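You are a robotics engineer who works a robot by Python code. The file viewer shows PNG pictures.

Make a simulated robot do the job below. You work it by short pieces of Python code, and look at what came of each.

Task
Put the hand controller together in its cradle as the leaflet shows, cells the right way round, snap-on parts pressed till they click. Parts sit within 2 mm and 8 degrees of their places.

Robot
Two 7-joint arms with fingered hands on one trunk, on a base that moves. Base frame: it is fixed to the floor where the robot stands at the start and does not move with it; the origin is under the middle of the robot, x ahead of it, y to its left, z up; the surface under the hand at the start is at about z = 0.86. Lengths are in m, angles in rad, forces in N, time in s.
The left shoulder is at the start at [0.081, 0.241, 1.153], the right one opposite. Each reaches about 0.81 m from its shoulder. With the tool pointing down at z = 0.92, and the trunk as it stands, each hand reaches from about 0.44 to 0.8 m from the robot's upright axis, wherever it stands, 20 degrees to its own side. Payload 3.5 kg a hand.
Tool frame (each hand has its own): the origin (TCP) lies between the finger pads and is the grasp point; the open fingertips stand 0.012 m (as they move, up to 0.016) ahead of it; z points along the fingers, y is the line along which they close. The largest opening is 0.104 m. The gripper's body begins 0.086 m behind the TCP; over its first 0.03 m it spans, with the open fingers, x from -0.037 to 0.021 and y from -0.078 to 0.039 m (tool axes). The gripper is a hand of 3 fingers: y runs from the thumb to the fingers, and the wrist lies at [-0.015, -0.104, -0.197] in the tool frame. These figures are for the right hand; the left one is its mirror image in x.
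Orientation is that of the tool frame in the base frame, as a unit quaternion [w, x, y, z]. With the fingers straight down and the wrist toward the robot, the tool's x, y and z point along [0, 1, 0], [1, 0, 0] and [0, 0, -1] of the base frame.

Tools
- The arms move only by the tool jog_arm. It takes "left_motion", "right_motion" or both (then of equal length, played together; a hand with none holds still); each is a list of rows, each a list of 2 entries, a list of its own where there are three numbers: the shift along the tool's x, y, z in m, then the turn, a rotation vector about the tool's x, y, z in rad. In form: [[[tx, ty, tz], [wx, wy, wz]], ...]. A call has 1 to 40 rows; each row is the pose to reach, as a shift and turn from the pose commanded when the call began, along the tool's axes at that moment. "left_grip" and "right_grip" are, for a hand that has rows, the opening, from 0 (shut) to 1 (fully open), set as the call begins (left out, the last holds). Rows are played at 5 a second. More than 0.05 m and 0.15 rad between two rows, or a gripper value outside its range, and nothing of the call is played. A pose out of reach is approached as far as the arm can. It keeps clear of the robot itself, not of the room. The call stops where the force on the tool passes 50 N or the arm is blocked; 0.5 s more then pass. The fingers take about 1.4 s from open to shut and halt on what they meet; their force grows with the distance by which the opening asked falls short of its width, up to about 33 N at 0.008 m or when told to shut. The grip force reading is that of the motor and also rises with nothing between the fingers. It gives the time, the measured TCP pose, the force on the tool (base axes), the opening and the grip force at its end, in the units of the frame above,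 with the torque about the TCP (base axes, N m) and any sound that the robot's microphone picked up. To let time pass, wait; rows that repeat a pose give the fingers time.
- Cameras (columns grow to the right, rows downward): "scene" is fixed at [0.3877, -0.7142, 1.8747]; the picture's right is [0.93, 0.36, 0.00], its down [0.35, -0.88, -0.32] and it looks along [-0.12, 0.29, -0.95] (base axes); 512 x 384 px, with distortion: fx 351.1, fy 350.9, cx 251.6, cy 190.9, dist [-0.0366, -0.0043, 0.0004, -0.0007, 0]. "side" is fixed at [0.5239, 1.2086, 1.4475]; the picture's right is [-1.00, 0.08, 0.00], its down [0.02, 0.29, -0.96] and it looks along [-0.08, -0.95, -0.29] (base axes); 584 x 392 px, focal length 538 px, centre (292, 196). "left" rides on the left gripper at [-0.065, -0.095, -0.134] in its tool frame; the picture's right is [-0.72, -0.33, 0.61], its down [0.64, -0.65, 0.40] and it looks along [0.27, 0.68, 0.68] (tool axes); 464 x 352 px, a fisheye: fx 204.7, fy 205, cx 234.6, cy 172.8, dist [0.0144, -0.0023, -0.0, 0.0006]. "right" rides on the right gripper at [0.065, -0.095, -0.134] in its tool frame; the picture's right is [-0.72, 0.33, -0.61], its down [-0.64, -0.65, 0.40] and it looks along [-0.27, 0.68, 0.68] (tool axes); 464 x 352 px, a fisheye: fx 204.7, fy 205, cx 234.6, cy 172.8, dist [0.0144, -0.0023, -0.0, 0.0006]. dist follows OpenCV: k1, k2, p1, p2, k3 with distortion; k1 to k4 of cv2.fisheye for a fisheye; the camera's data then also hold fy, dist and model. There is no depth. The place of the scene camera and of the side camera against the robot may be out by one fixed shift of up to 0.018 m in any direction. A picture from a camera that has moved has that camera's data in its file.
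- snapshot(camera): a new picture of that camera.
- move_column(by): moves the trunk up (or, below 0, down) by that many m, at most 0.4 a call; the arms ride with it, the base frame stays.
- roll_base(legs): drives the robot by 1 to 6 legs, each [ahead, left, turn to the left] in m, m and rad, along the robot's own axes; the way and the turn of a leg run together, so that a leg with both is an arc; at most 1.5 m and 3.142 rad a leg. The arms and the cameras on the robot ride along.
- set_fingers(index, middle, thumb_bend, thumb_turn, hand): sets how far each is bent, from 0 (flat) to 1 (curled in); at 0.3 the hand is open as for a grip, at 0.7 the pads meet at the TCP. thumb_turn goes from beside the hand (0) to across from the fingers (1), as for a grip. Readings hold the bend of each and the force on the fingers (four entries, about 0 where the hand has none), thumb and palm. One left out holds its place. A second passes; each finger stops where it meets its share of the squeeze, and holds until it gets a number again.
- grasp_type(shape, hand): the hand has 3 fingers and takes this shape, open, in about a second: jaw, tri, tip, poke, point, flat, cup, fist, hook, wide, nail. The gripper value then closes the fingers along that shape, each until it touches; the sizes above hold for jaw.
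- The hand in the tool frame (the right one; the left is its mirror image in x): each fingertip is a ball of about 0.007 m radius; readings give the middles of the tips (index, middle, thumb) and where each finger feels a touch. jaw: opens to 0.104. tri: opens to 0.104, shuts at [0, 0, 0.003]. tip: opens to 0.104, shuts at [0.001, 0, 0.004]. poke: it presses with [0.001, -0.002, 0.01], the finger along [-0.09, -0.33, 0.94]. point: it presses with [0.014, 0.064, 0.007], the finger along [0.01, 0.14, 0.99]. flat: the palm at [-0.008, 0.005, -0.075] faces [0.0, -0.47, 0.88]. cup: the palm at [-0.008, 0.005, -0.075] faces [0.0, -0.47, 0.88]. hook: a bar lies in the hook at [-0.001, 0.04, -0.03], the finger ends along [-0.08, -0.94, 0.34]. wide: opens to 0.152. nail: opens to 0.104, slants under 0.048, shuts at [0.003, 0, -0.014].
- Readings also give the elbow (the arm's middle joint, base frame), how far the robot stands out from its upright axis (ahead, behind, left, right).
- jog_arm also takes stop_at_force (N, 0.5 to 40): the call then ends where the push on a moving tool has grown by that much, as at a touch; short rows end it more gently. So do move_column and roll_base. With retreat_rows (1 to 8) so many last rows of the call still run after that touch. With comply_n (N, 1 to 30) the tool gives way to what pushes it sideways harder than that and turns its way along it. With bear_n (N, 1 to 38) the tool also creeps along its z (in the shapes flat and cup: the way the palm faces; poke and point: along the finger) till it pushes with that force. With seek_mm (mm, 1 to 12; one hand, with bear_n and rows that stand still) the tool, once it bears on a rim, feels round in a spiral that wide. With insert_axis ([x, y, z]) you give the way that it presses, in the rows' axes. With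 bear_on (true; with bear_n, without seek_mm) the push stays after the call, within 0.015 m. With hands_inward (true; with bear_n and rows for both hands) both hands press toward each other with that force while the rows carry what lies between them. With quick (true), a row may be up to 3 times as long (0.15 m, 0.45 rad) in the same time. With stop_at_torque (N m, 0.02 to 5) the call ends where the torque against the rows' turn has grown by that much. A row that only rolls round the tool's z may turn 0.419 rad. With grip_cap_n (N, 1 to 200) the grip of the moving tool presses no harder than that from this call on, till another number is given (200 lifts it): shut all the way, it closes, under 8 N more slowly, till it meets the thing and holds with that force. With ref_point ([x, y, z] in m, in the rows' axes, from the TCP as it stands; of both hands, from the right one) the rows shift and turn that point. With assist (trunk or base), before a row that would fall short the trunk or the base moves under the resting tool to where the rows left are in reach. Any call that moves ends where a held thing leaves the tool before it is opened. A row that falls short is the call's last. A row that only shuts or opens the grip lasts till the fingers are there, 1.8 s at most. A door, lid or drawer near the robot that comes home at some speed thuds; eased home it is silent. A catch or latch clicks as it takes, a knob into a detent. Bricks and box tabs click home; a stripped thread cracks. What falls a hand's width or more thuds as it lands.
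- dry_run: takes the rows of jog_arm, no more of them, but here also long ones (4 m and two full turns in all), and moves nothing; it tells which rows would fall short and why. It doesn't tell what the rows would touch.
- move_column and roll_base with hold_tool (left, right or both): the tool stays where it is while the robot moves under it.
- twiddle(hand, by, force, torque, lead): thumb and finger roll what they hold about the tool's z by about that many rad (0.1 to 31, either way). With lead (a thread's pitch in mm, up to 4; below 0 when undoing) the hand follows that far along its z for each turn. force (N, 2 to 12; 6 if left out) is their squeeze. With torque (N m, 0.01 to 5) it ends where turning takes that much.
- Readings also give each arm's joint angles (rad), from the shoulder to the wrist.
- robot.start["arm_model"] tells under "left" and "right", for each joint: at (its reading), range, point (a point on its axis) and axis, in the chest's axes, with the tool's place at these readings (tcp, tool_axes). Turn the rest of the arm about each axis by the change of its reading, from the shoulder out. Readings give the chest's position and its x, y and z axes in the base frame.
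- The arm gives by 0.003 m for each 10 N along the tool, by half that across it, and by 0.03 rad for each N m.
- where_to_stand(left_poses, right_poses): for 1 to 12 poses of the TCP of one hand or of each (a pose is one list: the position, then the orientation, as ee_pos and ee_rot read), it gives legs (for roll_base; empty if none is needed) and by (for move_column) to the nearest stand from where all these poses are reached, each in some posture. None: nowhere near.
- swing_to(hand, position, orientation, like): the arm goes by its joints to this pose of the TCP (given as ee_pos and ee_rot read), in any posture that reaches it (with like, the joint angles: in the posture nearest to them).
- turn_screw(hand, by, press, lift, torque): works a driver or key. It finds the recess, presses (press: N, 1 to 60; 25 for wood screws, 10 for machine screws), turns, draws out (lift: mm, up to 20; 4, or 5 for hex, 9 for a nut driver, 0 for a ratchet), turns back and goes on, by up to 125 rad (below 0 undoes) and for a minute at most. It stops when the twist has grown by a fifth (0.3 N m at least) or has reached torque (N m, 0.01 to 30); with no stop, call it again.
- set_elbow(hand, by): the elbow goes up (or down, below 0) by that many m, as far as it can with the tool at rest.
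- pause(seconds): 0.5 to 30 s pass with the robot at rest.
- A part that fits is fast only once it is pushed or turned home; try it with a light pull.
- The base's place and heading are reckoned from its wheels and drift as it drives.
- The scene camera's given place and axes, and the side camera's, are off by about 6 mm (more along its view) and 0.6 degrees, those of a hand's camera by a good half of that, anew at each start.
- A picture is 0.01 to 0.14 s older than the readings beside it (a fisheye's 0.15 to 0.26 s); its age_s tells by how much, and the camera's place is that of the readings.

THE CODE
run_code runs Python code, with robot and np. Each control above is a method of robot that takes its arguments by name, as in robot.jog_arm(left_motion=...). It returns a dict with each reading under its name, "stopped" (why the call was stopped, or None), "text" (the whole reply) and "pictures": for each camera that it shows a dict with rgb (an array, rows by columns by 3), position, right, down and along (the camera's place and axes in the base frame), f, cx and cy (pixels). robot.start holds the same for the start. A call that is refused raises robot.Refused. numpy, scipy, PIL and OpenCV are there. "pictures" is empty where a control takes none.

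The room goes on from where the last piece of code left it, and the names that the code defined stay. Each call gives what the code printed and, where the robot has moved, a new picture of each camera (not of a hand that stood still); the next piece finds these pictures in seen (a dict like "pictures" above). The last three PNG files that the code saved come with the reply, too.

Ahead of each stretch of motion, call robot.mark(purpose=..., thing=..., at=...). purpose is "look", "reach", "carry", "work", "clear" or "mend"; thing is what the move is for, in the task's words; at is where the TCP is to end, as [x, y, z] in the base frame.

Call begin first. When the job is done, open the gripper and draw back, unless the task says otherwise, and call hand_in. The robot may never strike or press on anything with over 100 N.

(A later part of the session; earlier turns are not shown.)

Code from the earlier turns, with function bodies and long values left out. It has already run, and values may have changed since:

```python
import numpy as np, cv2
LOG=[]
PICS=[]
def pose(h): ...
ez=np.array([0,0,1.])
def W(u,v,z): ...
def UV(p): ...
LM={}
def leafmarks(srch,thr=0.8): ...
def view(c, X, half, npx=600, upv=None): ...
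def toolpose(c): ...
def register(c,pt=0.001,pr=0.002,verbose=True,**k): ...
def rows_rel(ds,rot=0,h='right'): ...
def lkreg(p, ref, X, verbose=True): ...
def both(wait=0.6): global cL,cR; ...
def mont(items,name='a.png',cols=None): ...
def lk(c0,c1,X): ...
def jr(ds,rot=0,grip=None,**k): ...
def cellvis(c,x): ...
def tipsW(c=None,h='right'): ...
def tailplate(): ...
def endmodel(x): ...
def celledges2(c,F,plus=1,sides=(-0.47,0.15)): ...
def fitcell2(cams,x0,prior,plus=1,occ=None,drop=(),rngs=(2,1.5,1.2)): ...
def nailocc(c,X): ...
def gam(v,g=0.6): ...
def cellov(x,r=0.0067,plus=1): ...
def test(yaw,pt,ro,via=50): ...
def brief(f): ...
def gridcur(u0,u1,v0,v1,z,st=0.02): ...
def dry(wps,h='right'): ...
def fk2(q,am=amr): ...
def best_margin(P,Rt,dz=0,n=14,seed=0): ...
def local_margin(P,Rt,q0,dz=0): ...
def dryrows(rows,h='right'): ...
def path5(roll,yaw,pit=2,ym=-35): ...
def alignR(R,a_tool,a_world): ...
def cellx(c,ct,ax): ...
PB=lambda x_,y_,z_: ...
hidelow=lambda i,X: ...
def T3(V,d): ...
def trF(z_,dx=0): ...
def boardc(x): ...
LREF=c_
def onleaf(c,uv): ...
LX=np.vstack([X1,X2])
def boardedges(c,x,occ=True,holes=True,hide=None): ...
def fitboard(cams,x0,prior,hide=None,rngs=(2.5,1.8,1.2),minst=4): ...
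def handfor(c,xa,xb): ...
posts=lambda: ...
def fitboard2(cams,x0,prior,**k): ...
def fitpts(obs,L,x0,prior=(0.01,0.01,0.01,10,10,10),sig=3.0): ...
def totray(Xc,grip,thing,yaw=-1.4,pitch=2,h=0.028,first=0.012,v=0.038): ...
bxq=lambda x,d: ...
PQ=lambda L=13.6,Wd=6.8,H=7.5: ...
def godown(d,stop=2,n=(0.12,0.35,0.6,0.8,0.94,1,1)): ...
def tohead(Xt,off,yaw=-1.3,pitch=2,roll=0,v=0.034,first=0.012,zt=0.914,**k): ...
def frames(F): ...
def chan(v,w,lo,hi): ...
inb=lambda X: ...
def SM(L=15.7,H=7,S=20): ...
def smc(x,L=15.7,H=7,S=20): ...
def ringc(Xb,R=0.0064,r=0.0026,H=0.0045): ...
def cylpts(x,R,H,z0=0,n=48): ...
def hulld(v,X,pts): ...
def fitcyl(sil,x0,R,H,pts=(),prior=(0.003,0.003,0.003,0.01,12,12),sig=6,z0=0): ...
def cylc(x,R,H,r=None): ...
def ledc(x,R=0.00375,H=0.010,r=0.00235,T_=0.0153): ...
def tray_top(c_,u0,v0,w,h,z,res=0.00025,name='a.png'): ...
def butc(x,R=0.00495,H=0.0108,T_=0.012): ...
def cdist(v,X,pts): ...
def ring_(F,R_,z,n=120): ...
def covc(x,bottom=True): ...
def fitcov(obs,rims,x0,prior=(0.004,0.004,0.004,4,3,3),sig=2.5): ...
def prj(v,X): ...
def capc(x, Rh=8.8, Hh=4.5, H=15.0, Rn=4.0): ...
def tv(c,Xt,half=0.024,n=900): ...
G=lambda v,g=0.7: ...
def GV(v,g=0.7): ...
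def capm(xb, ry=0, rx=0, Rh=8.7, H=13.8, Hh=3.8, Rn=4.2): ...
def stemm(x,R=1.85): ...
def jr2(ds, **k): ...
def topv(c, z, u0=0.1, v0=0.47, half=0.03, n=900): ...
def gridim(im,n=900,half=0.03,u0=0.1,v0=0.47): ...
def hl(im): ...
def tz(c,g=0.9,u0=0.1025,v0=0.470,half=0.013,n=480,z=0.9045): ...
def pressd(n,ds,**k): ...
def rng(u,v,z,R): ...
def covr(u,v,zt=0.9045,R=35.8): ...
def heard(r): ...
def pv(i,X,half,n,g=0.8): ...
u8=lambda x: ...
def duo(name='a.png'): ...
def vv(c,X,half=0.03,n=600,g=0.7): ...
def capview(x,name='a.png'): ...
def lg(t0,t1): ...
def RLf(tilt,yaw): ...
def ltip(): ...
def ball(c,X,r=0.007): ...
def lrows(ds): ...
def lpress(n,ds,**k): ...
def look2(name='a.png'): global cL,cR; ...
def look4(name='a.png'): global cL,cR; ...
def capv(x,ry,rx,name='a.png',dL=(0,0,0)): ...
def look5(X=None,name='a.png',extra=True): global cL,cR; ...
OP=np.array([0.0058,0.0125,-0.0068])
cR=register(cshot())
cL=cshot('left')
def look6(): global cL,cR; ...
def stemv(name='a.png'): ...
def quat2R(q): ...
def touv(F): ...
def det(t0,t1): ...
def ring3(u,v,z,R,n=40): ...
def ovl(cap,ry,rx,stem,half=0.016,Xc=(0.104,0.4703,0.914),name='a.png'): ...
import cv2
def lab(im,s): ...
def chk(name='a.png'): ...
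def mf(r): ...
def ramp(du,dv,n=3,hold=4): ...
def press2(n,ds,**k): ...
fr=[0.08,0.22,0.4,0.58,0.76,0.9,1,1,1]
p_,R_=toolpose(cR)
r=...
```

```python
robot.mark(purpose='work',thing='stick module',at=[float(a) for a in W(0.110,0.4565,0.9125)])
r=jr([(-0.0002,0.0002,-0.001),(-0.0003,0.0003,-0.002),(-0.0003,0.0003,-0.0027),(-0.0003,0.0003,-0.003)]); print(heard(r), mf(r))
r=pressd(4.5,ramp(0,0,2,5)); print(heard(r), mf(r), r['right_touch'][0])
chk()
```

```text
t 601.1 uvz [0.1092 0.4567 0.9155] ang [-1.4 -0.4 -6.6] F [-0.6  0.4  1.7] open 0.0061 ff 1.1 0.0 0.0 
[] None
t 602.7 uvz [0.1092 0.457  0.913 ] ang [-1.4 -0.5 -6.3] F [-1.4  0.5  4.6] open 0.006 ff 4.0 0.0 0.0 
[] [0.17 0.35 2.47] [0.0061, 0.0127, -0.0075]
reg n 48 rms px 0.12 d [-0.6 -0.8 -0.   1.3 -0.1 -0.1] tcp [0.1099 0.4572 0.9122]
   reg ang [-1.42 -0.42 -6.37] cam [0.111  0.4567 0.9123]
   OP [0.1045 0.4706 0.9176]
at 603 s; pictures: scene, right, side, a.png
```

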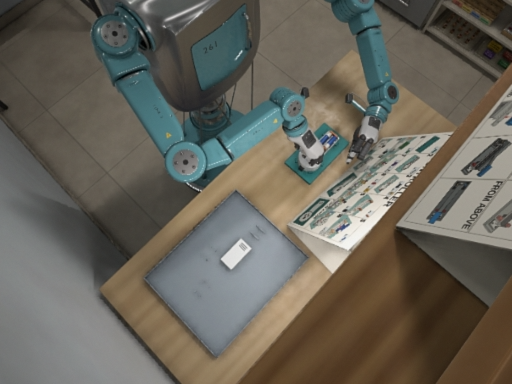

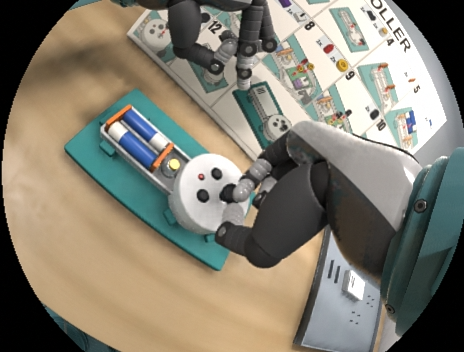

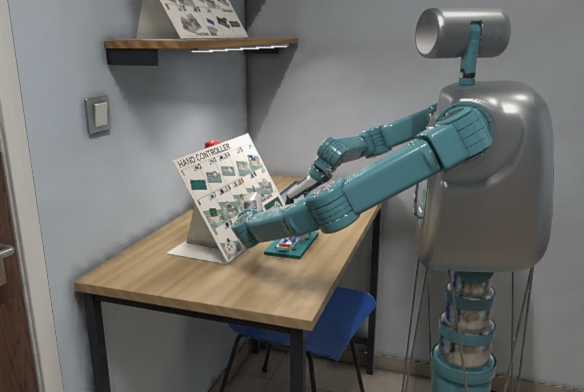

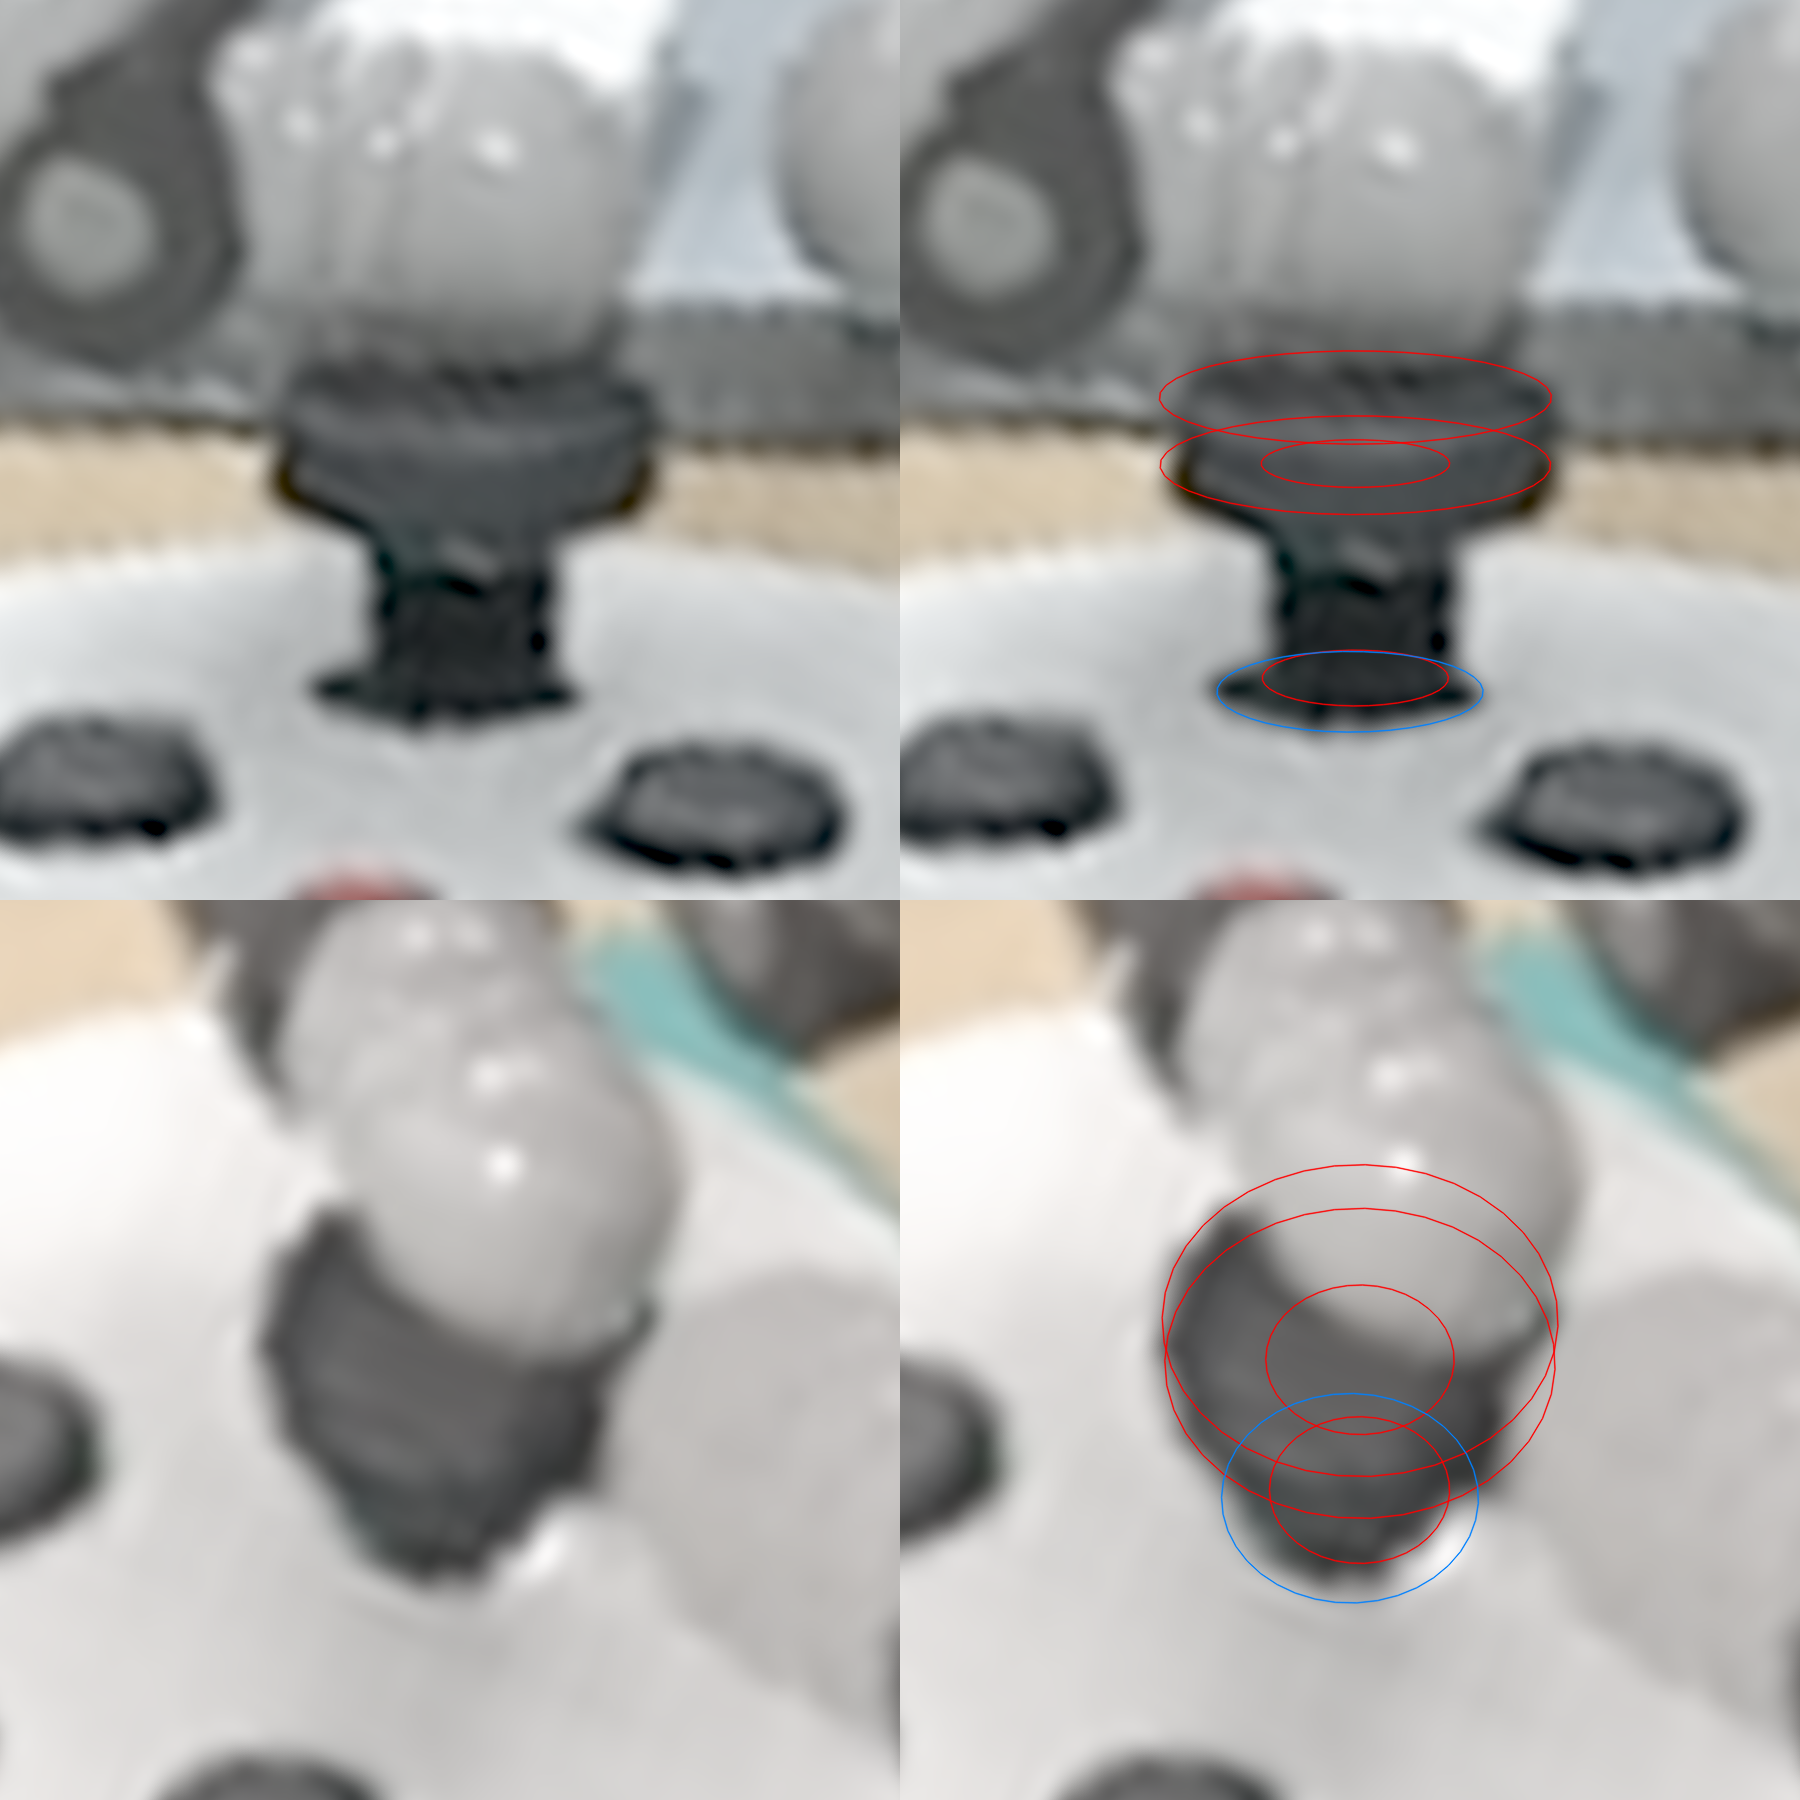

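```python
r=pressd(8,ramp(0,0,2,5)); print(heard(r), mf(r), r['right_touch'][0])
chk()
```

```text
t 604.5 uvz [0.1077 0.4577 0.9124] ang [-1.5 -0.5 -6.2] F [-0.5 -0.1  8.4] open 0.005 ff 8.4 0.0 0.0 
[] [-0.03  0.6   7.43] [0.0054, 0.0132, -0.0074]
reg n 49 rms px 0.12 d [-0.6  0.7  1.4 -0.8  0.4 -0.6] tcp [0.1092 0.4577 0.912 ]
   reg ang [-1.43 -0.59 -6.11] cam [0.1087 0.4577 0.9136]
   OP [0.1038 0.471  0.9175]
at 605 s; pictures: scene, side, a.png
```

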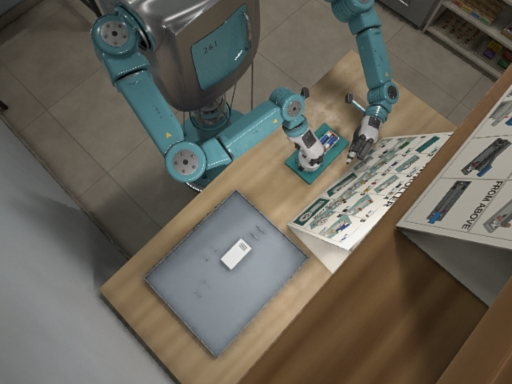

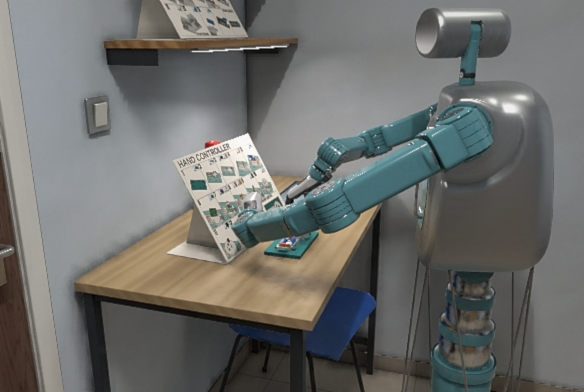

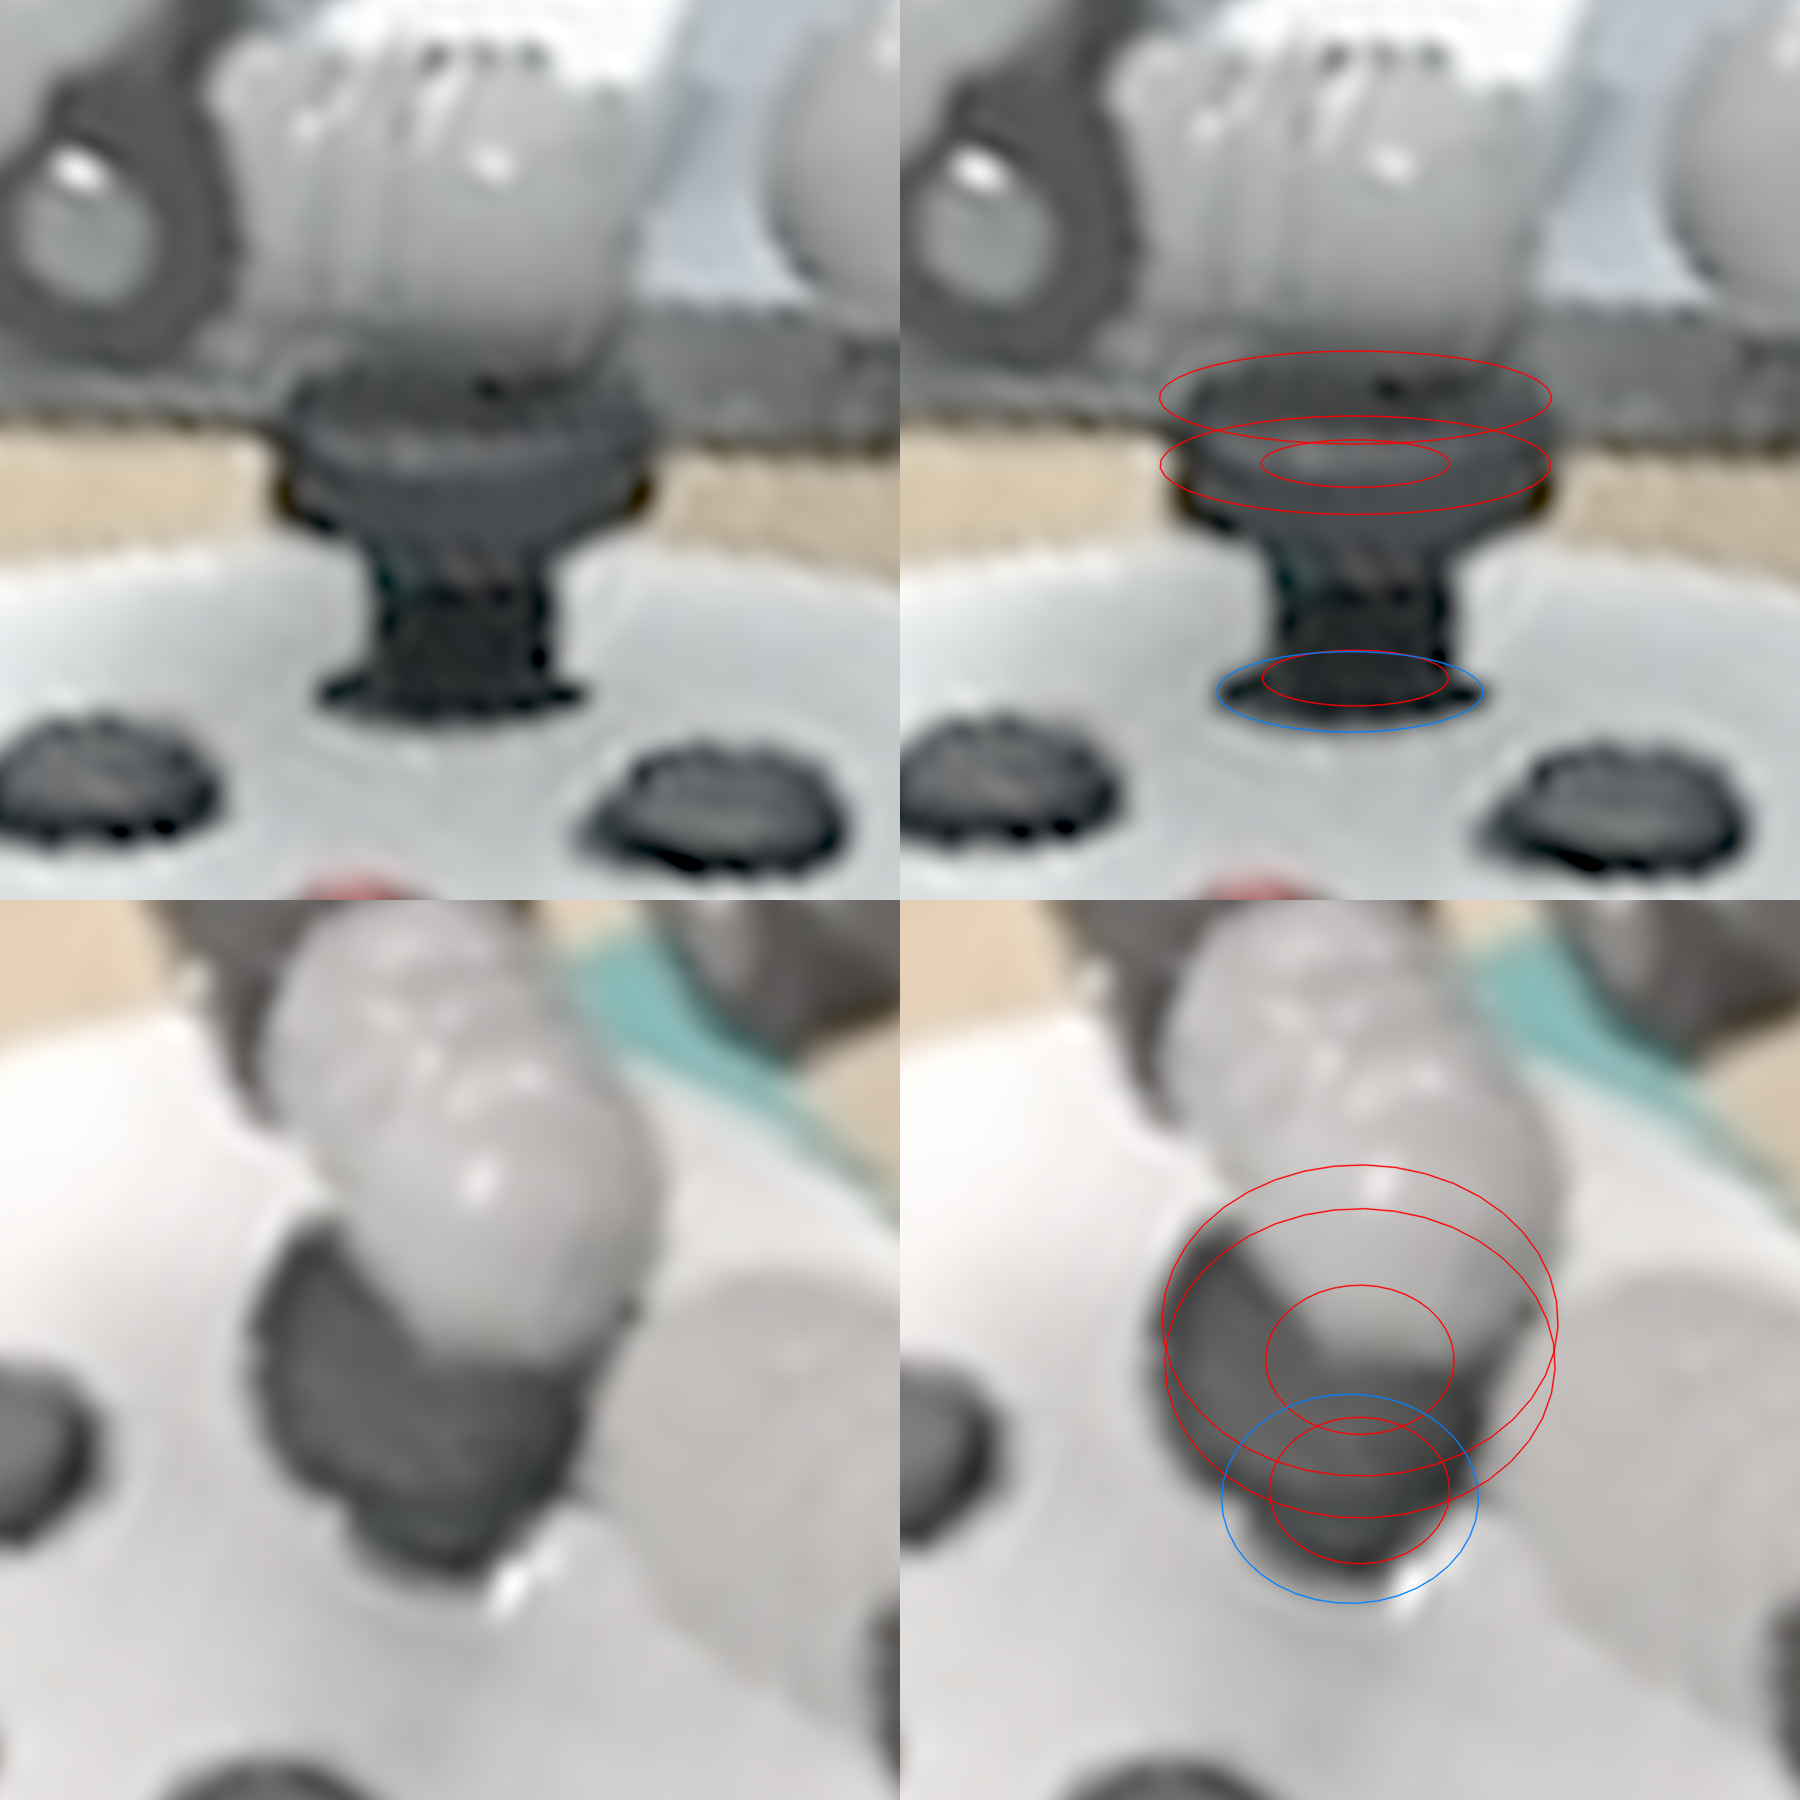

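```python
n=0
for i,c_ in enumerate(PICS):
    tx=c_.get('r',{}).get('text','') if isinstance(c_.get('r'),dict) else ''
    if 'heard' in tx: print(i,c_['st'].get('t'),tx[-200:]); n+=1
print(n, repr(PICS[-1]['r']['text'][:400]))
for r in LOG[-12:]:
    print(r['t'], r.get('heard'), r['stopped'] and r['stopped'][:40], [l for l in r['text'].split('\n') if not (l.startswith('left_') or l.startswith('right_') or l.startswith('t:') or l.startswith('chest') or l.startswith('robot') or l.startswith('stands') or l.startswith('trunk') or 'joints allow' in l)])
lg(292,306)
```

```text
0 'taken'
584.7 None None []
587.2 None None []
588.9 None None []
590.9 None stopped in row 7 (right hand): the force ["stopped in row 7 (right hand): the force on the tool changed by as much as was asked; the commanded pose now lies on the row's line, as far along as the tool got"]
592.6 None None []
594.5 snap, pop None ['heard: snap, pop']
596.2 None None []
598.5 None None []
600.1 None None []
601.1 None None []
602.7 None None []
604.5 None None []
296.7 [0.1055 0.4738 0.9028] [ 0.3 -0.4  0.2] nail 0.0003 [4.9, 0.0, 0.0, 0.0, 4.9] 
298.1 [0.1056 0.4723 0.8962] [ 0.1 -0.7 -0.7] nail 0.0003 [4.9, 0.0, 0.1, 0.0, 4.9] 
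299.1 [0.1075 0.4732 0.8956] [ 0.3  0.4 -0.6] nail 0.0003 [4.9, 0.0, 0.1, 0.0, 4.8] 
300.9 [0.1067 0.4738 0.8915] [-1.6  0.3  6.5] nail 0.0003 [6.0, 0.0, 0.0, 0.0, 12.3] heard: snap
301.4 [0.1067 0.4738 0.8917] [-0.3  0.5  3.6] nail 0.0003 [5.2, 0.0, 0.0, 0.1, 9.2] 
303.6 [0.1071 0.4746 0.9017] [0.2 0.  0.2] nail 0.0238 [0.0, 0.1, 0.0, 0.0, 0.0]
at 605 s; pictures: none, as the robot has not moved
```

```python
import scipy.ndimage as ndi
LI=[i for i in range(len(PICS)) if PICS[i]['cam']=='left' and isinstance(PICS[i].get('st'),dict) and PICS[i]['st'].get('t',0)>582]
print([(i,PICS[i]['st']['t']) for i in LI])
def gray(im): return np.asarray(im,float)[...,:3].mean(2)
def lview(i):
    c_=dict(cL); c_['rgb']=PICS[i]['rgb']
    v=view(c_,W(0.095,0.4703,0.908),0.04,1200); im=v['rgb'] if isinstance(v,dict) else v
    return gray(im), v
g0,v0=lview(LI[-1])
Pp=lambda u,v,z: np.array(prj(v0,W(u,v,z))).ravel()
print(Pp(0.104,0.4703,0.9048),Pp(0.104,0.4713,0.9048),Pp(0.0868,0.4572,0.906),Pp(0.0868,0.4835,0.906),Pp(0.0768,0.4704,0.905))
from PIL import Image
Image.fromarray(u8(np.clip(g0/g0.max()*255,0,255))).save('a.png')
```

```text
[(428, 582.1), (430, 582.1), (432, 583.7), (434, 587.2), (436, 588.9), (438, 590.9), (440, 592.6), (442, 594.5), (444, 596.2), (446, 598.5), (448, 600.1), (450, 602.7), (452, 604.5)]
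[614.0022 604.7967] [599.8115 604.3108] [789.5101 674.8469] [382.2646 659.9129] [564.1463 735.5049]
at 605 s; pictures: a.png
```

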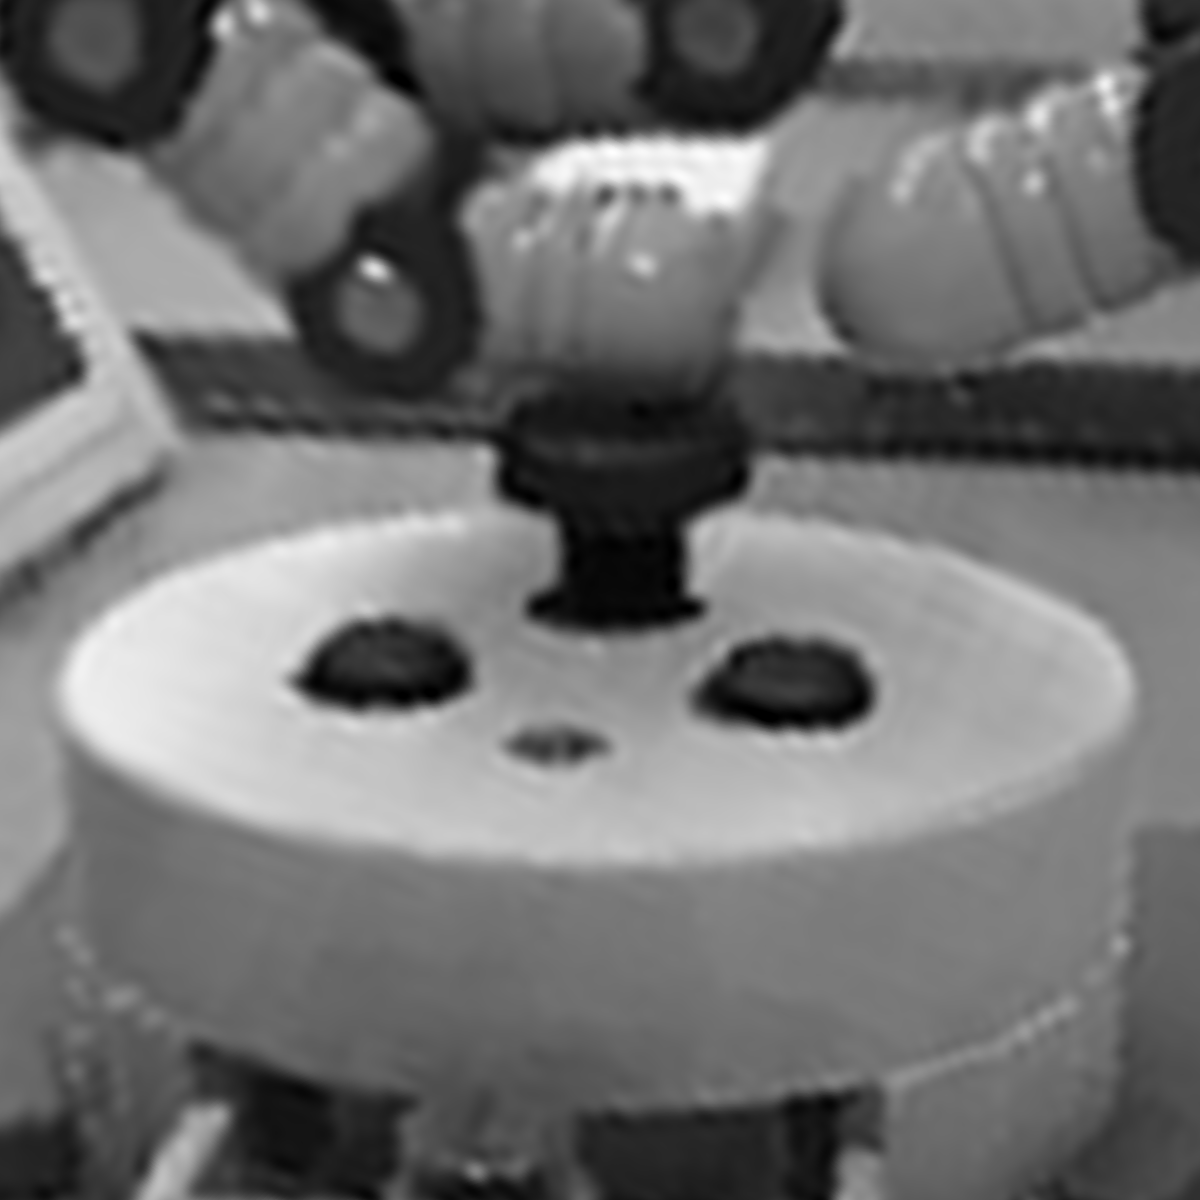

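```python
def edges(g,y0,y1,x0,x1,dark=True,fr=0.5):
    pr=g[y0:y1,x0:x1].mean(0)
    if not dark: pr=-pr
    lo=np.percentile(pr,25) if True else pr.min()
    lo=np.sort(pr)[:len(pr)//3].mean()
    out=[]
    for side in (0,1):
        q=pr if side==0 else pr[::-1]
        hi=q[:12].mean(); th=lo+(hi-lo)*fr
        k=np.argmax(q<th); x=k-1+(q[k-1]-th)/(q[k-1]-q[k]+1e-9)
        out.append(x0+x if side==0 else x1-1-x)
    return out
for i in LI[1:]:
    g,_=lview(i); t=PICS[i]['st']['t']
    cv=edges(g,680,700,30,1170,dark=False)
    bn=edges(g,655,672,690,910); bf=edges(g,638,655,280,500)
    nk=edges(g,548,580,490,740); 
    dy=0 if t in (594.5,596.2,602.7,604.5) else -20
    hd=edges(g,478+dy,492+dy,450,800) if t>586 else [np.nan,np.nan]
    s=14.2
    c0=np.mean(cv)
    print(t,'cover %.2f'%(-(c0-600)/s),'btn near %.2f far %.2f'%(-(np.mean(bn)-c0-195)/15.5,-(np.mean(bf)-c0+210)/15.5),'neck %.2f (w %.1f)'%(-(np.mean(nk)-c0-17)/s,(nk[1]-nk[0])/s),'head %.2f (w %.1f)'%(-(np.mean(hd)-c0-17)/s,(hd[1]-hd[0])/s))
```

```text
582.1 cover -0.12 btn near 0.75 far 0.20 neck 0.44 (w 4.2) head nan (w nan)
583.7 cover -0.13 btn near -0.25 far -0.63 neck -0.31 (w 5.1) head nan (w nan)
587.2 cover -0.10 btn near -0.27 far -0.66 neck -0.49 (w 9.0) head -0.47 (w 16.6)
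588.9 cover -0.10 btn near -0.27 far -0.63 neck -0.46 (w 9.1) head -0.43 (w 16.5)
590.9 cover -0.08 btn near -0.27 far -0.65 neck -0.44 (w 9.1) head -0.46 (w 16.5)
592.6 cover 0.38 btn near -0.44 far -0.67 neck -0.78 (w 9.0) head -0.84 (w 17.3)
594.5 cover 0.52 btn near -0.30 far -0.43 neck -0.24 (w 9.0) head -0.20 (w 17.8)
596.2 cover 0.04 btn near -0.18 far -0.76 neck 0.44 (w 9.0) head 0.86 (w 16.4)
598.5 cover 0.27 btn near -0.35 far -0.45 neck 2.48 (w 9.2) head 4.38 (w 14.2)
600.1 cover 0.06 btn near -0.15 far -0.29 neck -0.57 (w 9.1) head -0.62 (w 16.5)
602.7 cover 0.30 btn near -0.32 far -0.41 neck -1.04 (w 8.9) head -1.14 (w 17.2)
604.5 cover 0.44 btn near -0.20 far -0.33 neck -0.85 (w 8.9) head -0.75 (w 17.8)
at 605 s; pictures: none, as the robot has not moved
```

```python
def meas(i=None):
    i=len(PICS)-1 if i is None else i
    g,_=lview(i); s=14.2
    cv=edges(g,680,700,30,1170,dark=False); bn=edges(g,655,672,690,910); bf=edges(g,638,655,280,500); nk=edges(g,548,580,490,740)
    hd=edges(g,474,488,450,800); c0=np.mean(cv)
    b=(-(np.mean(bn)-c0-195)/15.5-(np.mean(bf)-c0+210)/15.5)/2
    print('   v: board %.2f  neck-board %.2f  head-board %.2f (w %.1f)'%(b,-(np.mean(nk)-c0-17)/s-b,-(np.mean(hd)-c0-17)/s-b,(hd[1]-hd[0])/s))
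r=pressd(5,ramp(0.0003,0.0008,4,3)); print(heard(r), mf(r), r['right_touch'][0])
chk(); meas()
```

```text
t 606.5 uvz [0.1094 0.4572 0.9142] ang [-1.3 -0.3 -6.3] F [-1.  -0.7  4.4] open 0.0061 ff 3.8 0.0 0.1 
[] [-0.52 -0.57  4.92] [0.0065, 0.0153, -0.0061]
Traceback (most recent call last):
  File "code426", line 9, in <module>
    chk(); meas()
    ~~~^^
  File "code414", line 4, in chk
    both(0.5); p_,R_=toolpose(cR); print('   OP',np.round(UV(p_+R_@OP),4))
    ~~~~^^^^^
  File "code38", line 5, in both
    cR=register(cshot()); cL=lkreg(cshot('left'),LREF,LX,False); print('   reg ang',ang(toolpose(cR)[1]).round(2),'cam',UV(toolpose(cal(PICS[-2]))[0]))
cv2.error: OpenCV(4.12.0) /io/opencv/modules/imgproc/src/templmatch.cpp:1168: error: (-215:Assertion failed) (depth == CV_8U || depth == CV_32F) && type == _templ.type() && _img.dims() <= 2 in function 'matchTemplate'
at 606 s; pictures: scene, side
```

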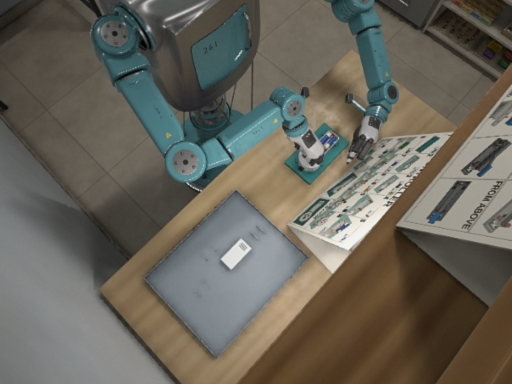

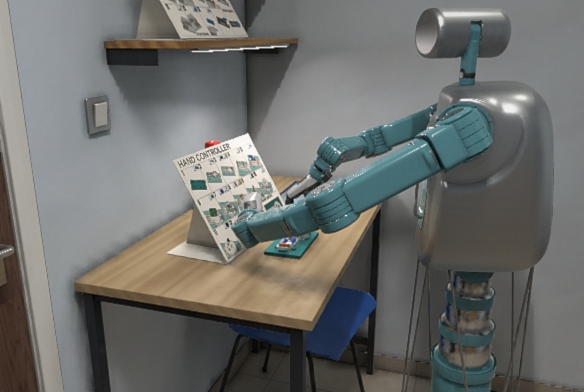

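```python
import types
new={'gray','edges','lab','det','meas','ramp','mf','chk','sel','idx','lview','Pp','g0','v0','LI','ovl','ring3','press2','quat2R','touv','seenT','Rot','ndi','Image','fr','cv','bn','bf','nk','hd','c0','s','dy','t','g','v','n','i','im','cc','c_','tx','st','P','cu','p_','R_','f','ims'}
import dis
def gl(code):
    out={ins.argval for ins in dis.get_instructions(code) if ins.opname=='LOAD_GLOBAL'}
    for k in code.co_consts:
        if isinstance(k,types.CodeType): out|=gl(k)
    return out
for name,fn in list(globals().items()):
    if isinstance(fn,types.FunctionType) and fn.__code__.co_filename.startswith('code') and int(fn.__code__.co_filename[4:])<400:
        u_=gl(fn.__code__)&new-{'Rot','Image','ndi'}
        if u_: print(name,fn.__code__.co_filename,u_)
```

```text
leafmarks code17 {'gray'}
lk code52 {'gray'}
at 606 s; pictures: none, as the robot has not moved
```

```python
print(brief(lk)[:900]); print(); print(brief(leafmarks)[:700]); 
k0=list(LM.keys())[0]; print(k0, {k:(type(x).__name__, getattr(x,'dtype',None), getattr(x,'shape',None)) for k,x in LM[k0].items()})
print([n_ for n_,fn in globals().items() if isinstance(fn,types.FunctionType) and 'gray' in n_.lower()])
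```

```text
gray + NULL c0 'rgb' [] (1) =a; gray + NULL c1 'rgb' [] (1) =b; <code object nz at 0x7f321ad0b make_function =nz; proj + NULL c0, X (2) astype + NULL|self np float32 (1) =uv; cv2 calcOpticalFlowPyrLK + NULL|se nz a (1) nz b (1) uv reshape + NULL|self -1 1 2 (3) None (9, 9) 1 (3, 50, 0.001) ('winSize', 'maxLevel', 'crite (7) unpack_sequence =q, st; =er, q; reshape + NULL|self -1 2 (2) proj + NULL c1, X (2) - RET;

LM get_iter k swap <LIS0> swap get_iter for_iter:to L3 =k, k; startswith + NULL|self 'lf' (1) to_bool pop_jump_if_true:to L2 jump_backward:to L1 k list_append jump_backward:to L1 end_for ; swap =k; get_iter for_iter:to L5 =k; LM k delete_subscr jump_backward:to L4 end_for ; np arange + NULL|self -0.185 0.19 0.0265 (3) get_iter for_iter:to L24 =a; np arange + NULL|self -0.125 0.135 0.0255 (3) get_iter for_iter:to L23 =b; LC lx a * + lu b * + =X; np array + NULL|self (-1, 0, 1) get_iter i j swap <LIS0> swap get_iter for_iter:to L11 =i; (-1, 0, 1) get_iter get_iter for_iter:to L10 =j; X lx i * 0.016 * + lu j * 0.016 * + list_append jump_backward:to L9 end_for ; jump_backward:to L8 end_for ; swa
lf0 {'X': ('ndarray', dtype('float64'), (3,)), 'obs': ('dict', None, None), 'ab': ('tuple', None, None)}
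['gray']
at 606 s; pictures: none, as the robot has not moved
```

```python
mine={'gray','edges','lab','det','meas','ramp','mf','chk','lview','ovl','ring3','press2','quat2R','touv','gl'}
for name,fn in list(globals().items()):
    if isinstance(fn,types.FunctionType) and name not in mine:
        try: u_=gl(fn.__code__)&new-{'Rot','Image','ndi'}
        except Exception as e: continue
        if u_: print(name,fn.__code__.co_filename,u_)
def gray(im): return cv2.cvtColor(np.ascontiguousarray(np.asarray(im)[...,:3]).astype(np.float32),cv2.COLOR_RGB2GRAY)
chk(); meas()
```

```text
match <string> {'gray'}
leafmarks code17 {'gray'}
lkreg <string> {'gray'}
lk code52 {'gray'}
Pp code424 {'v0'}
reg n 48 rms px 0.12 d [ 1.6  0.3  0.9  0.4 -0.1 -0.4] tcp [0.1101 0.4574 0.9135]
   reg ang [-1.35 -0.44 -6.39] cam [0.1085 0.4564 0.9133]
   OP [0.1047 0.4707 0.9188]
   v: board -0.30  neck-board 0.57  head-board 0.99 (w 17.1)
at 606 s; pictures: a.png
```

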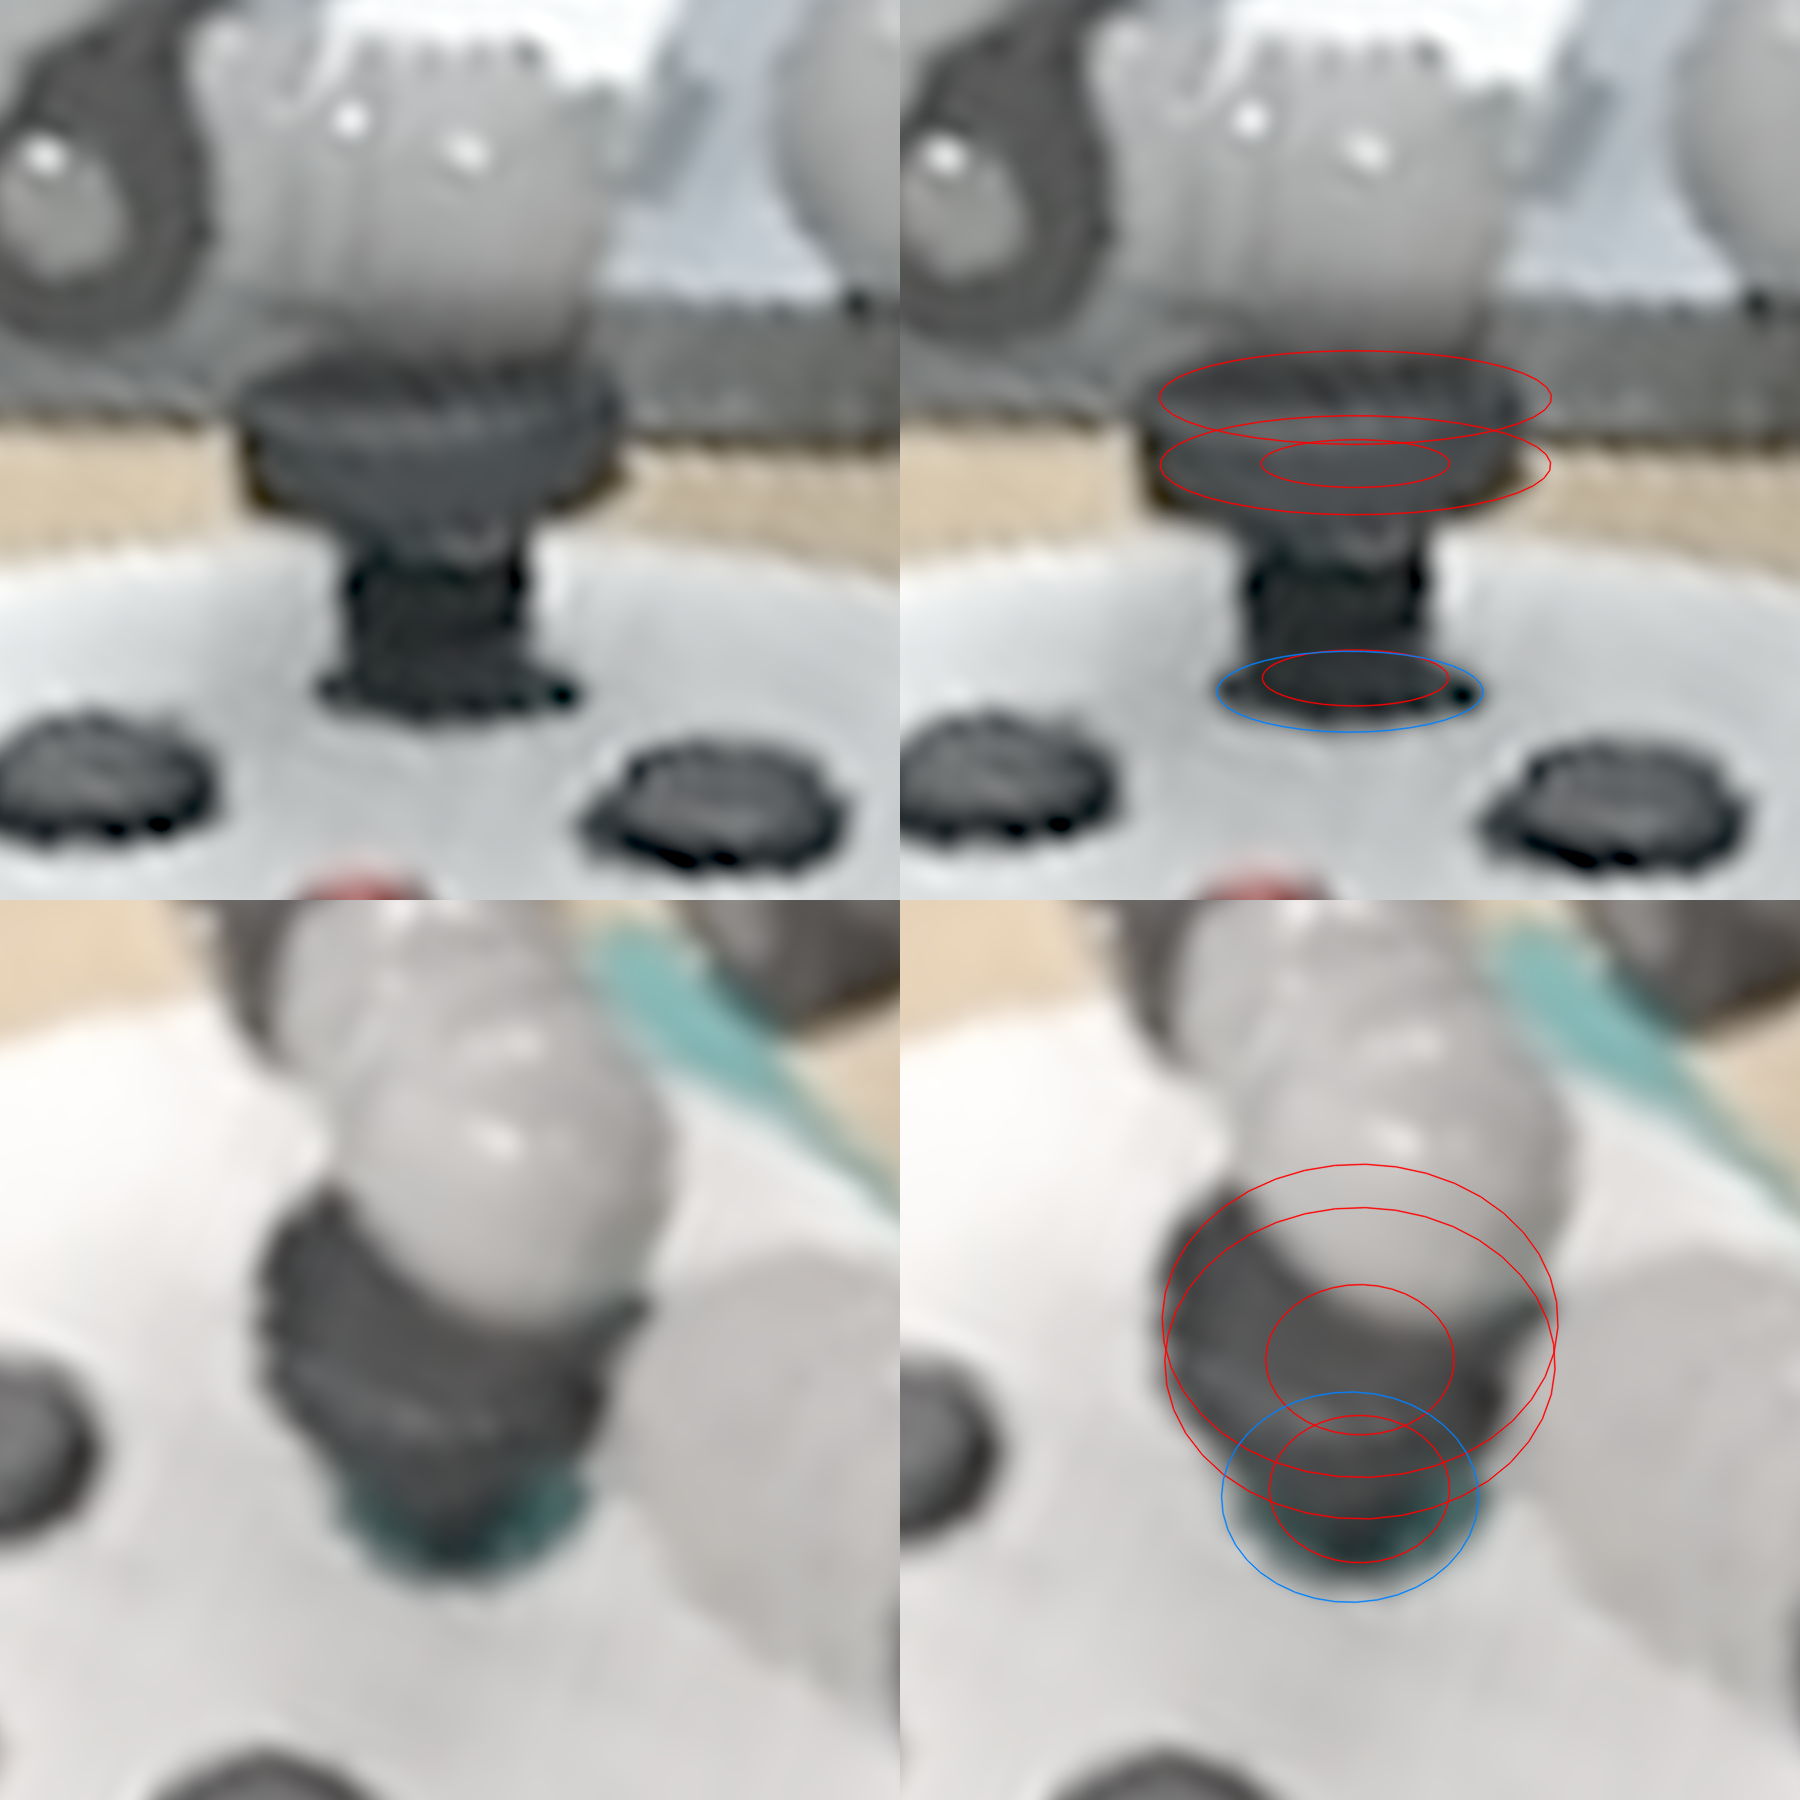

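```python
ims=[]
for i in (430,446,448):
    cc=lkreg(PICS[i],LREF,LX,False)
    ims.append(lab(vv(cc,W(0.104,0.4703,0.906),0.011,600,0.8),str(PICS[i]['st']['t'])))
for i in (429,445,447):
    cc=register(PICS[i])
    ims.append(lab(vv(cc,W(0.104,0.4703,0.905),0.012,600,0.8),str(PICS[i]['st']['t'])))
mont(ims,'a.png',3)
```

```text
reg n 48 rms px 0.10 d [ 3.3  0.8  5.7 -6.8  0.3 -2.1] tcp [0.108  0.473  0.9184]
reg n 42 rms px 0.10 d [ 2.1  1.5  3.4 -3.7 -1.4 -2.3] tcp [0.1103 0.4624 0.9137]
reg n 48 rms px 0.14 d [ 1.9  2.6  3.4 -3.8 -0.2 -1.9] tcp [0.1104 0.4562 0.9165]
at 606 s; pictures: a.png
```

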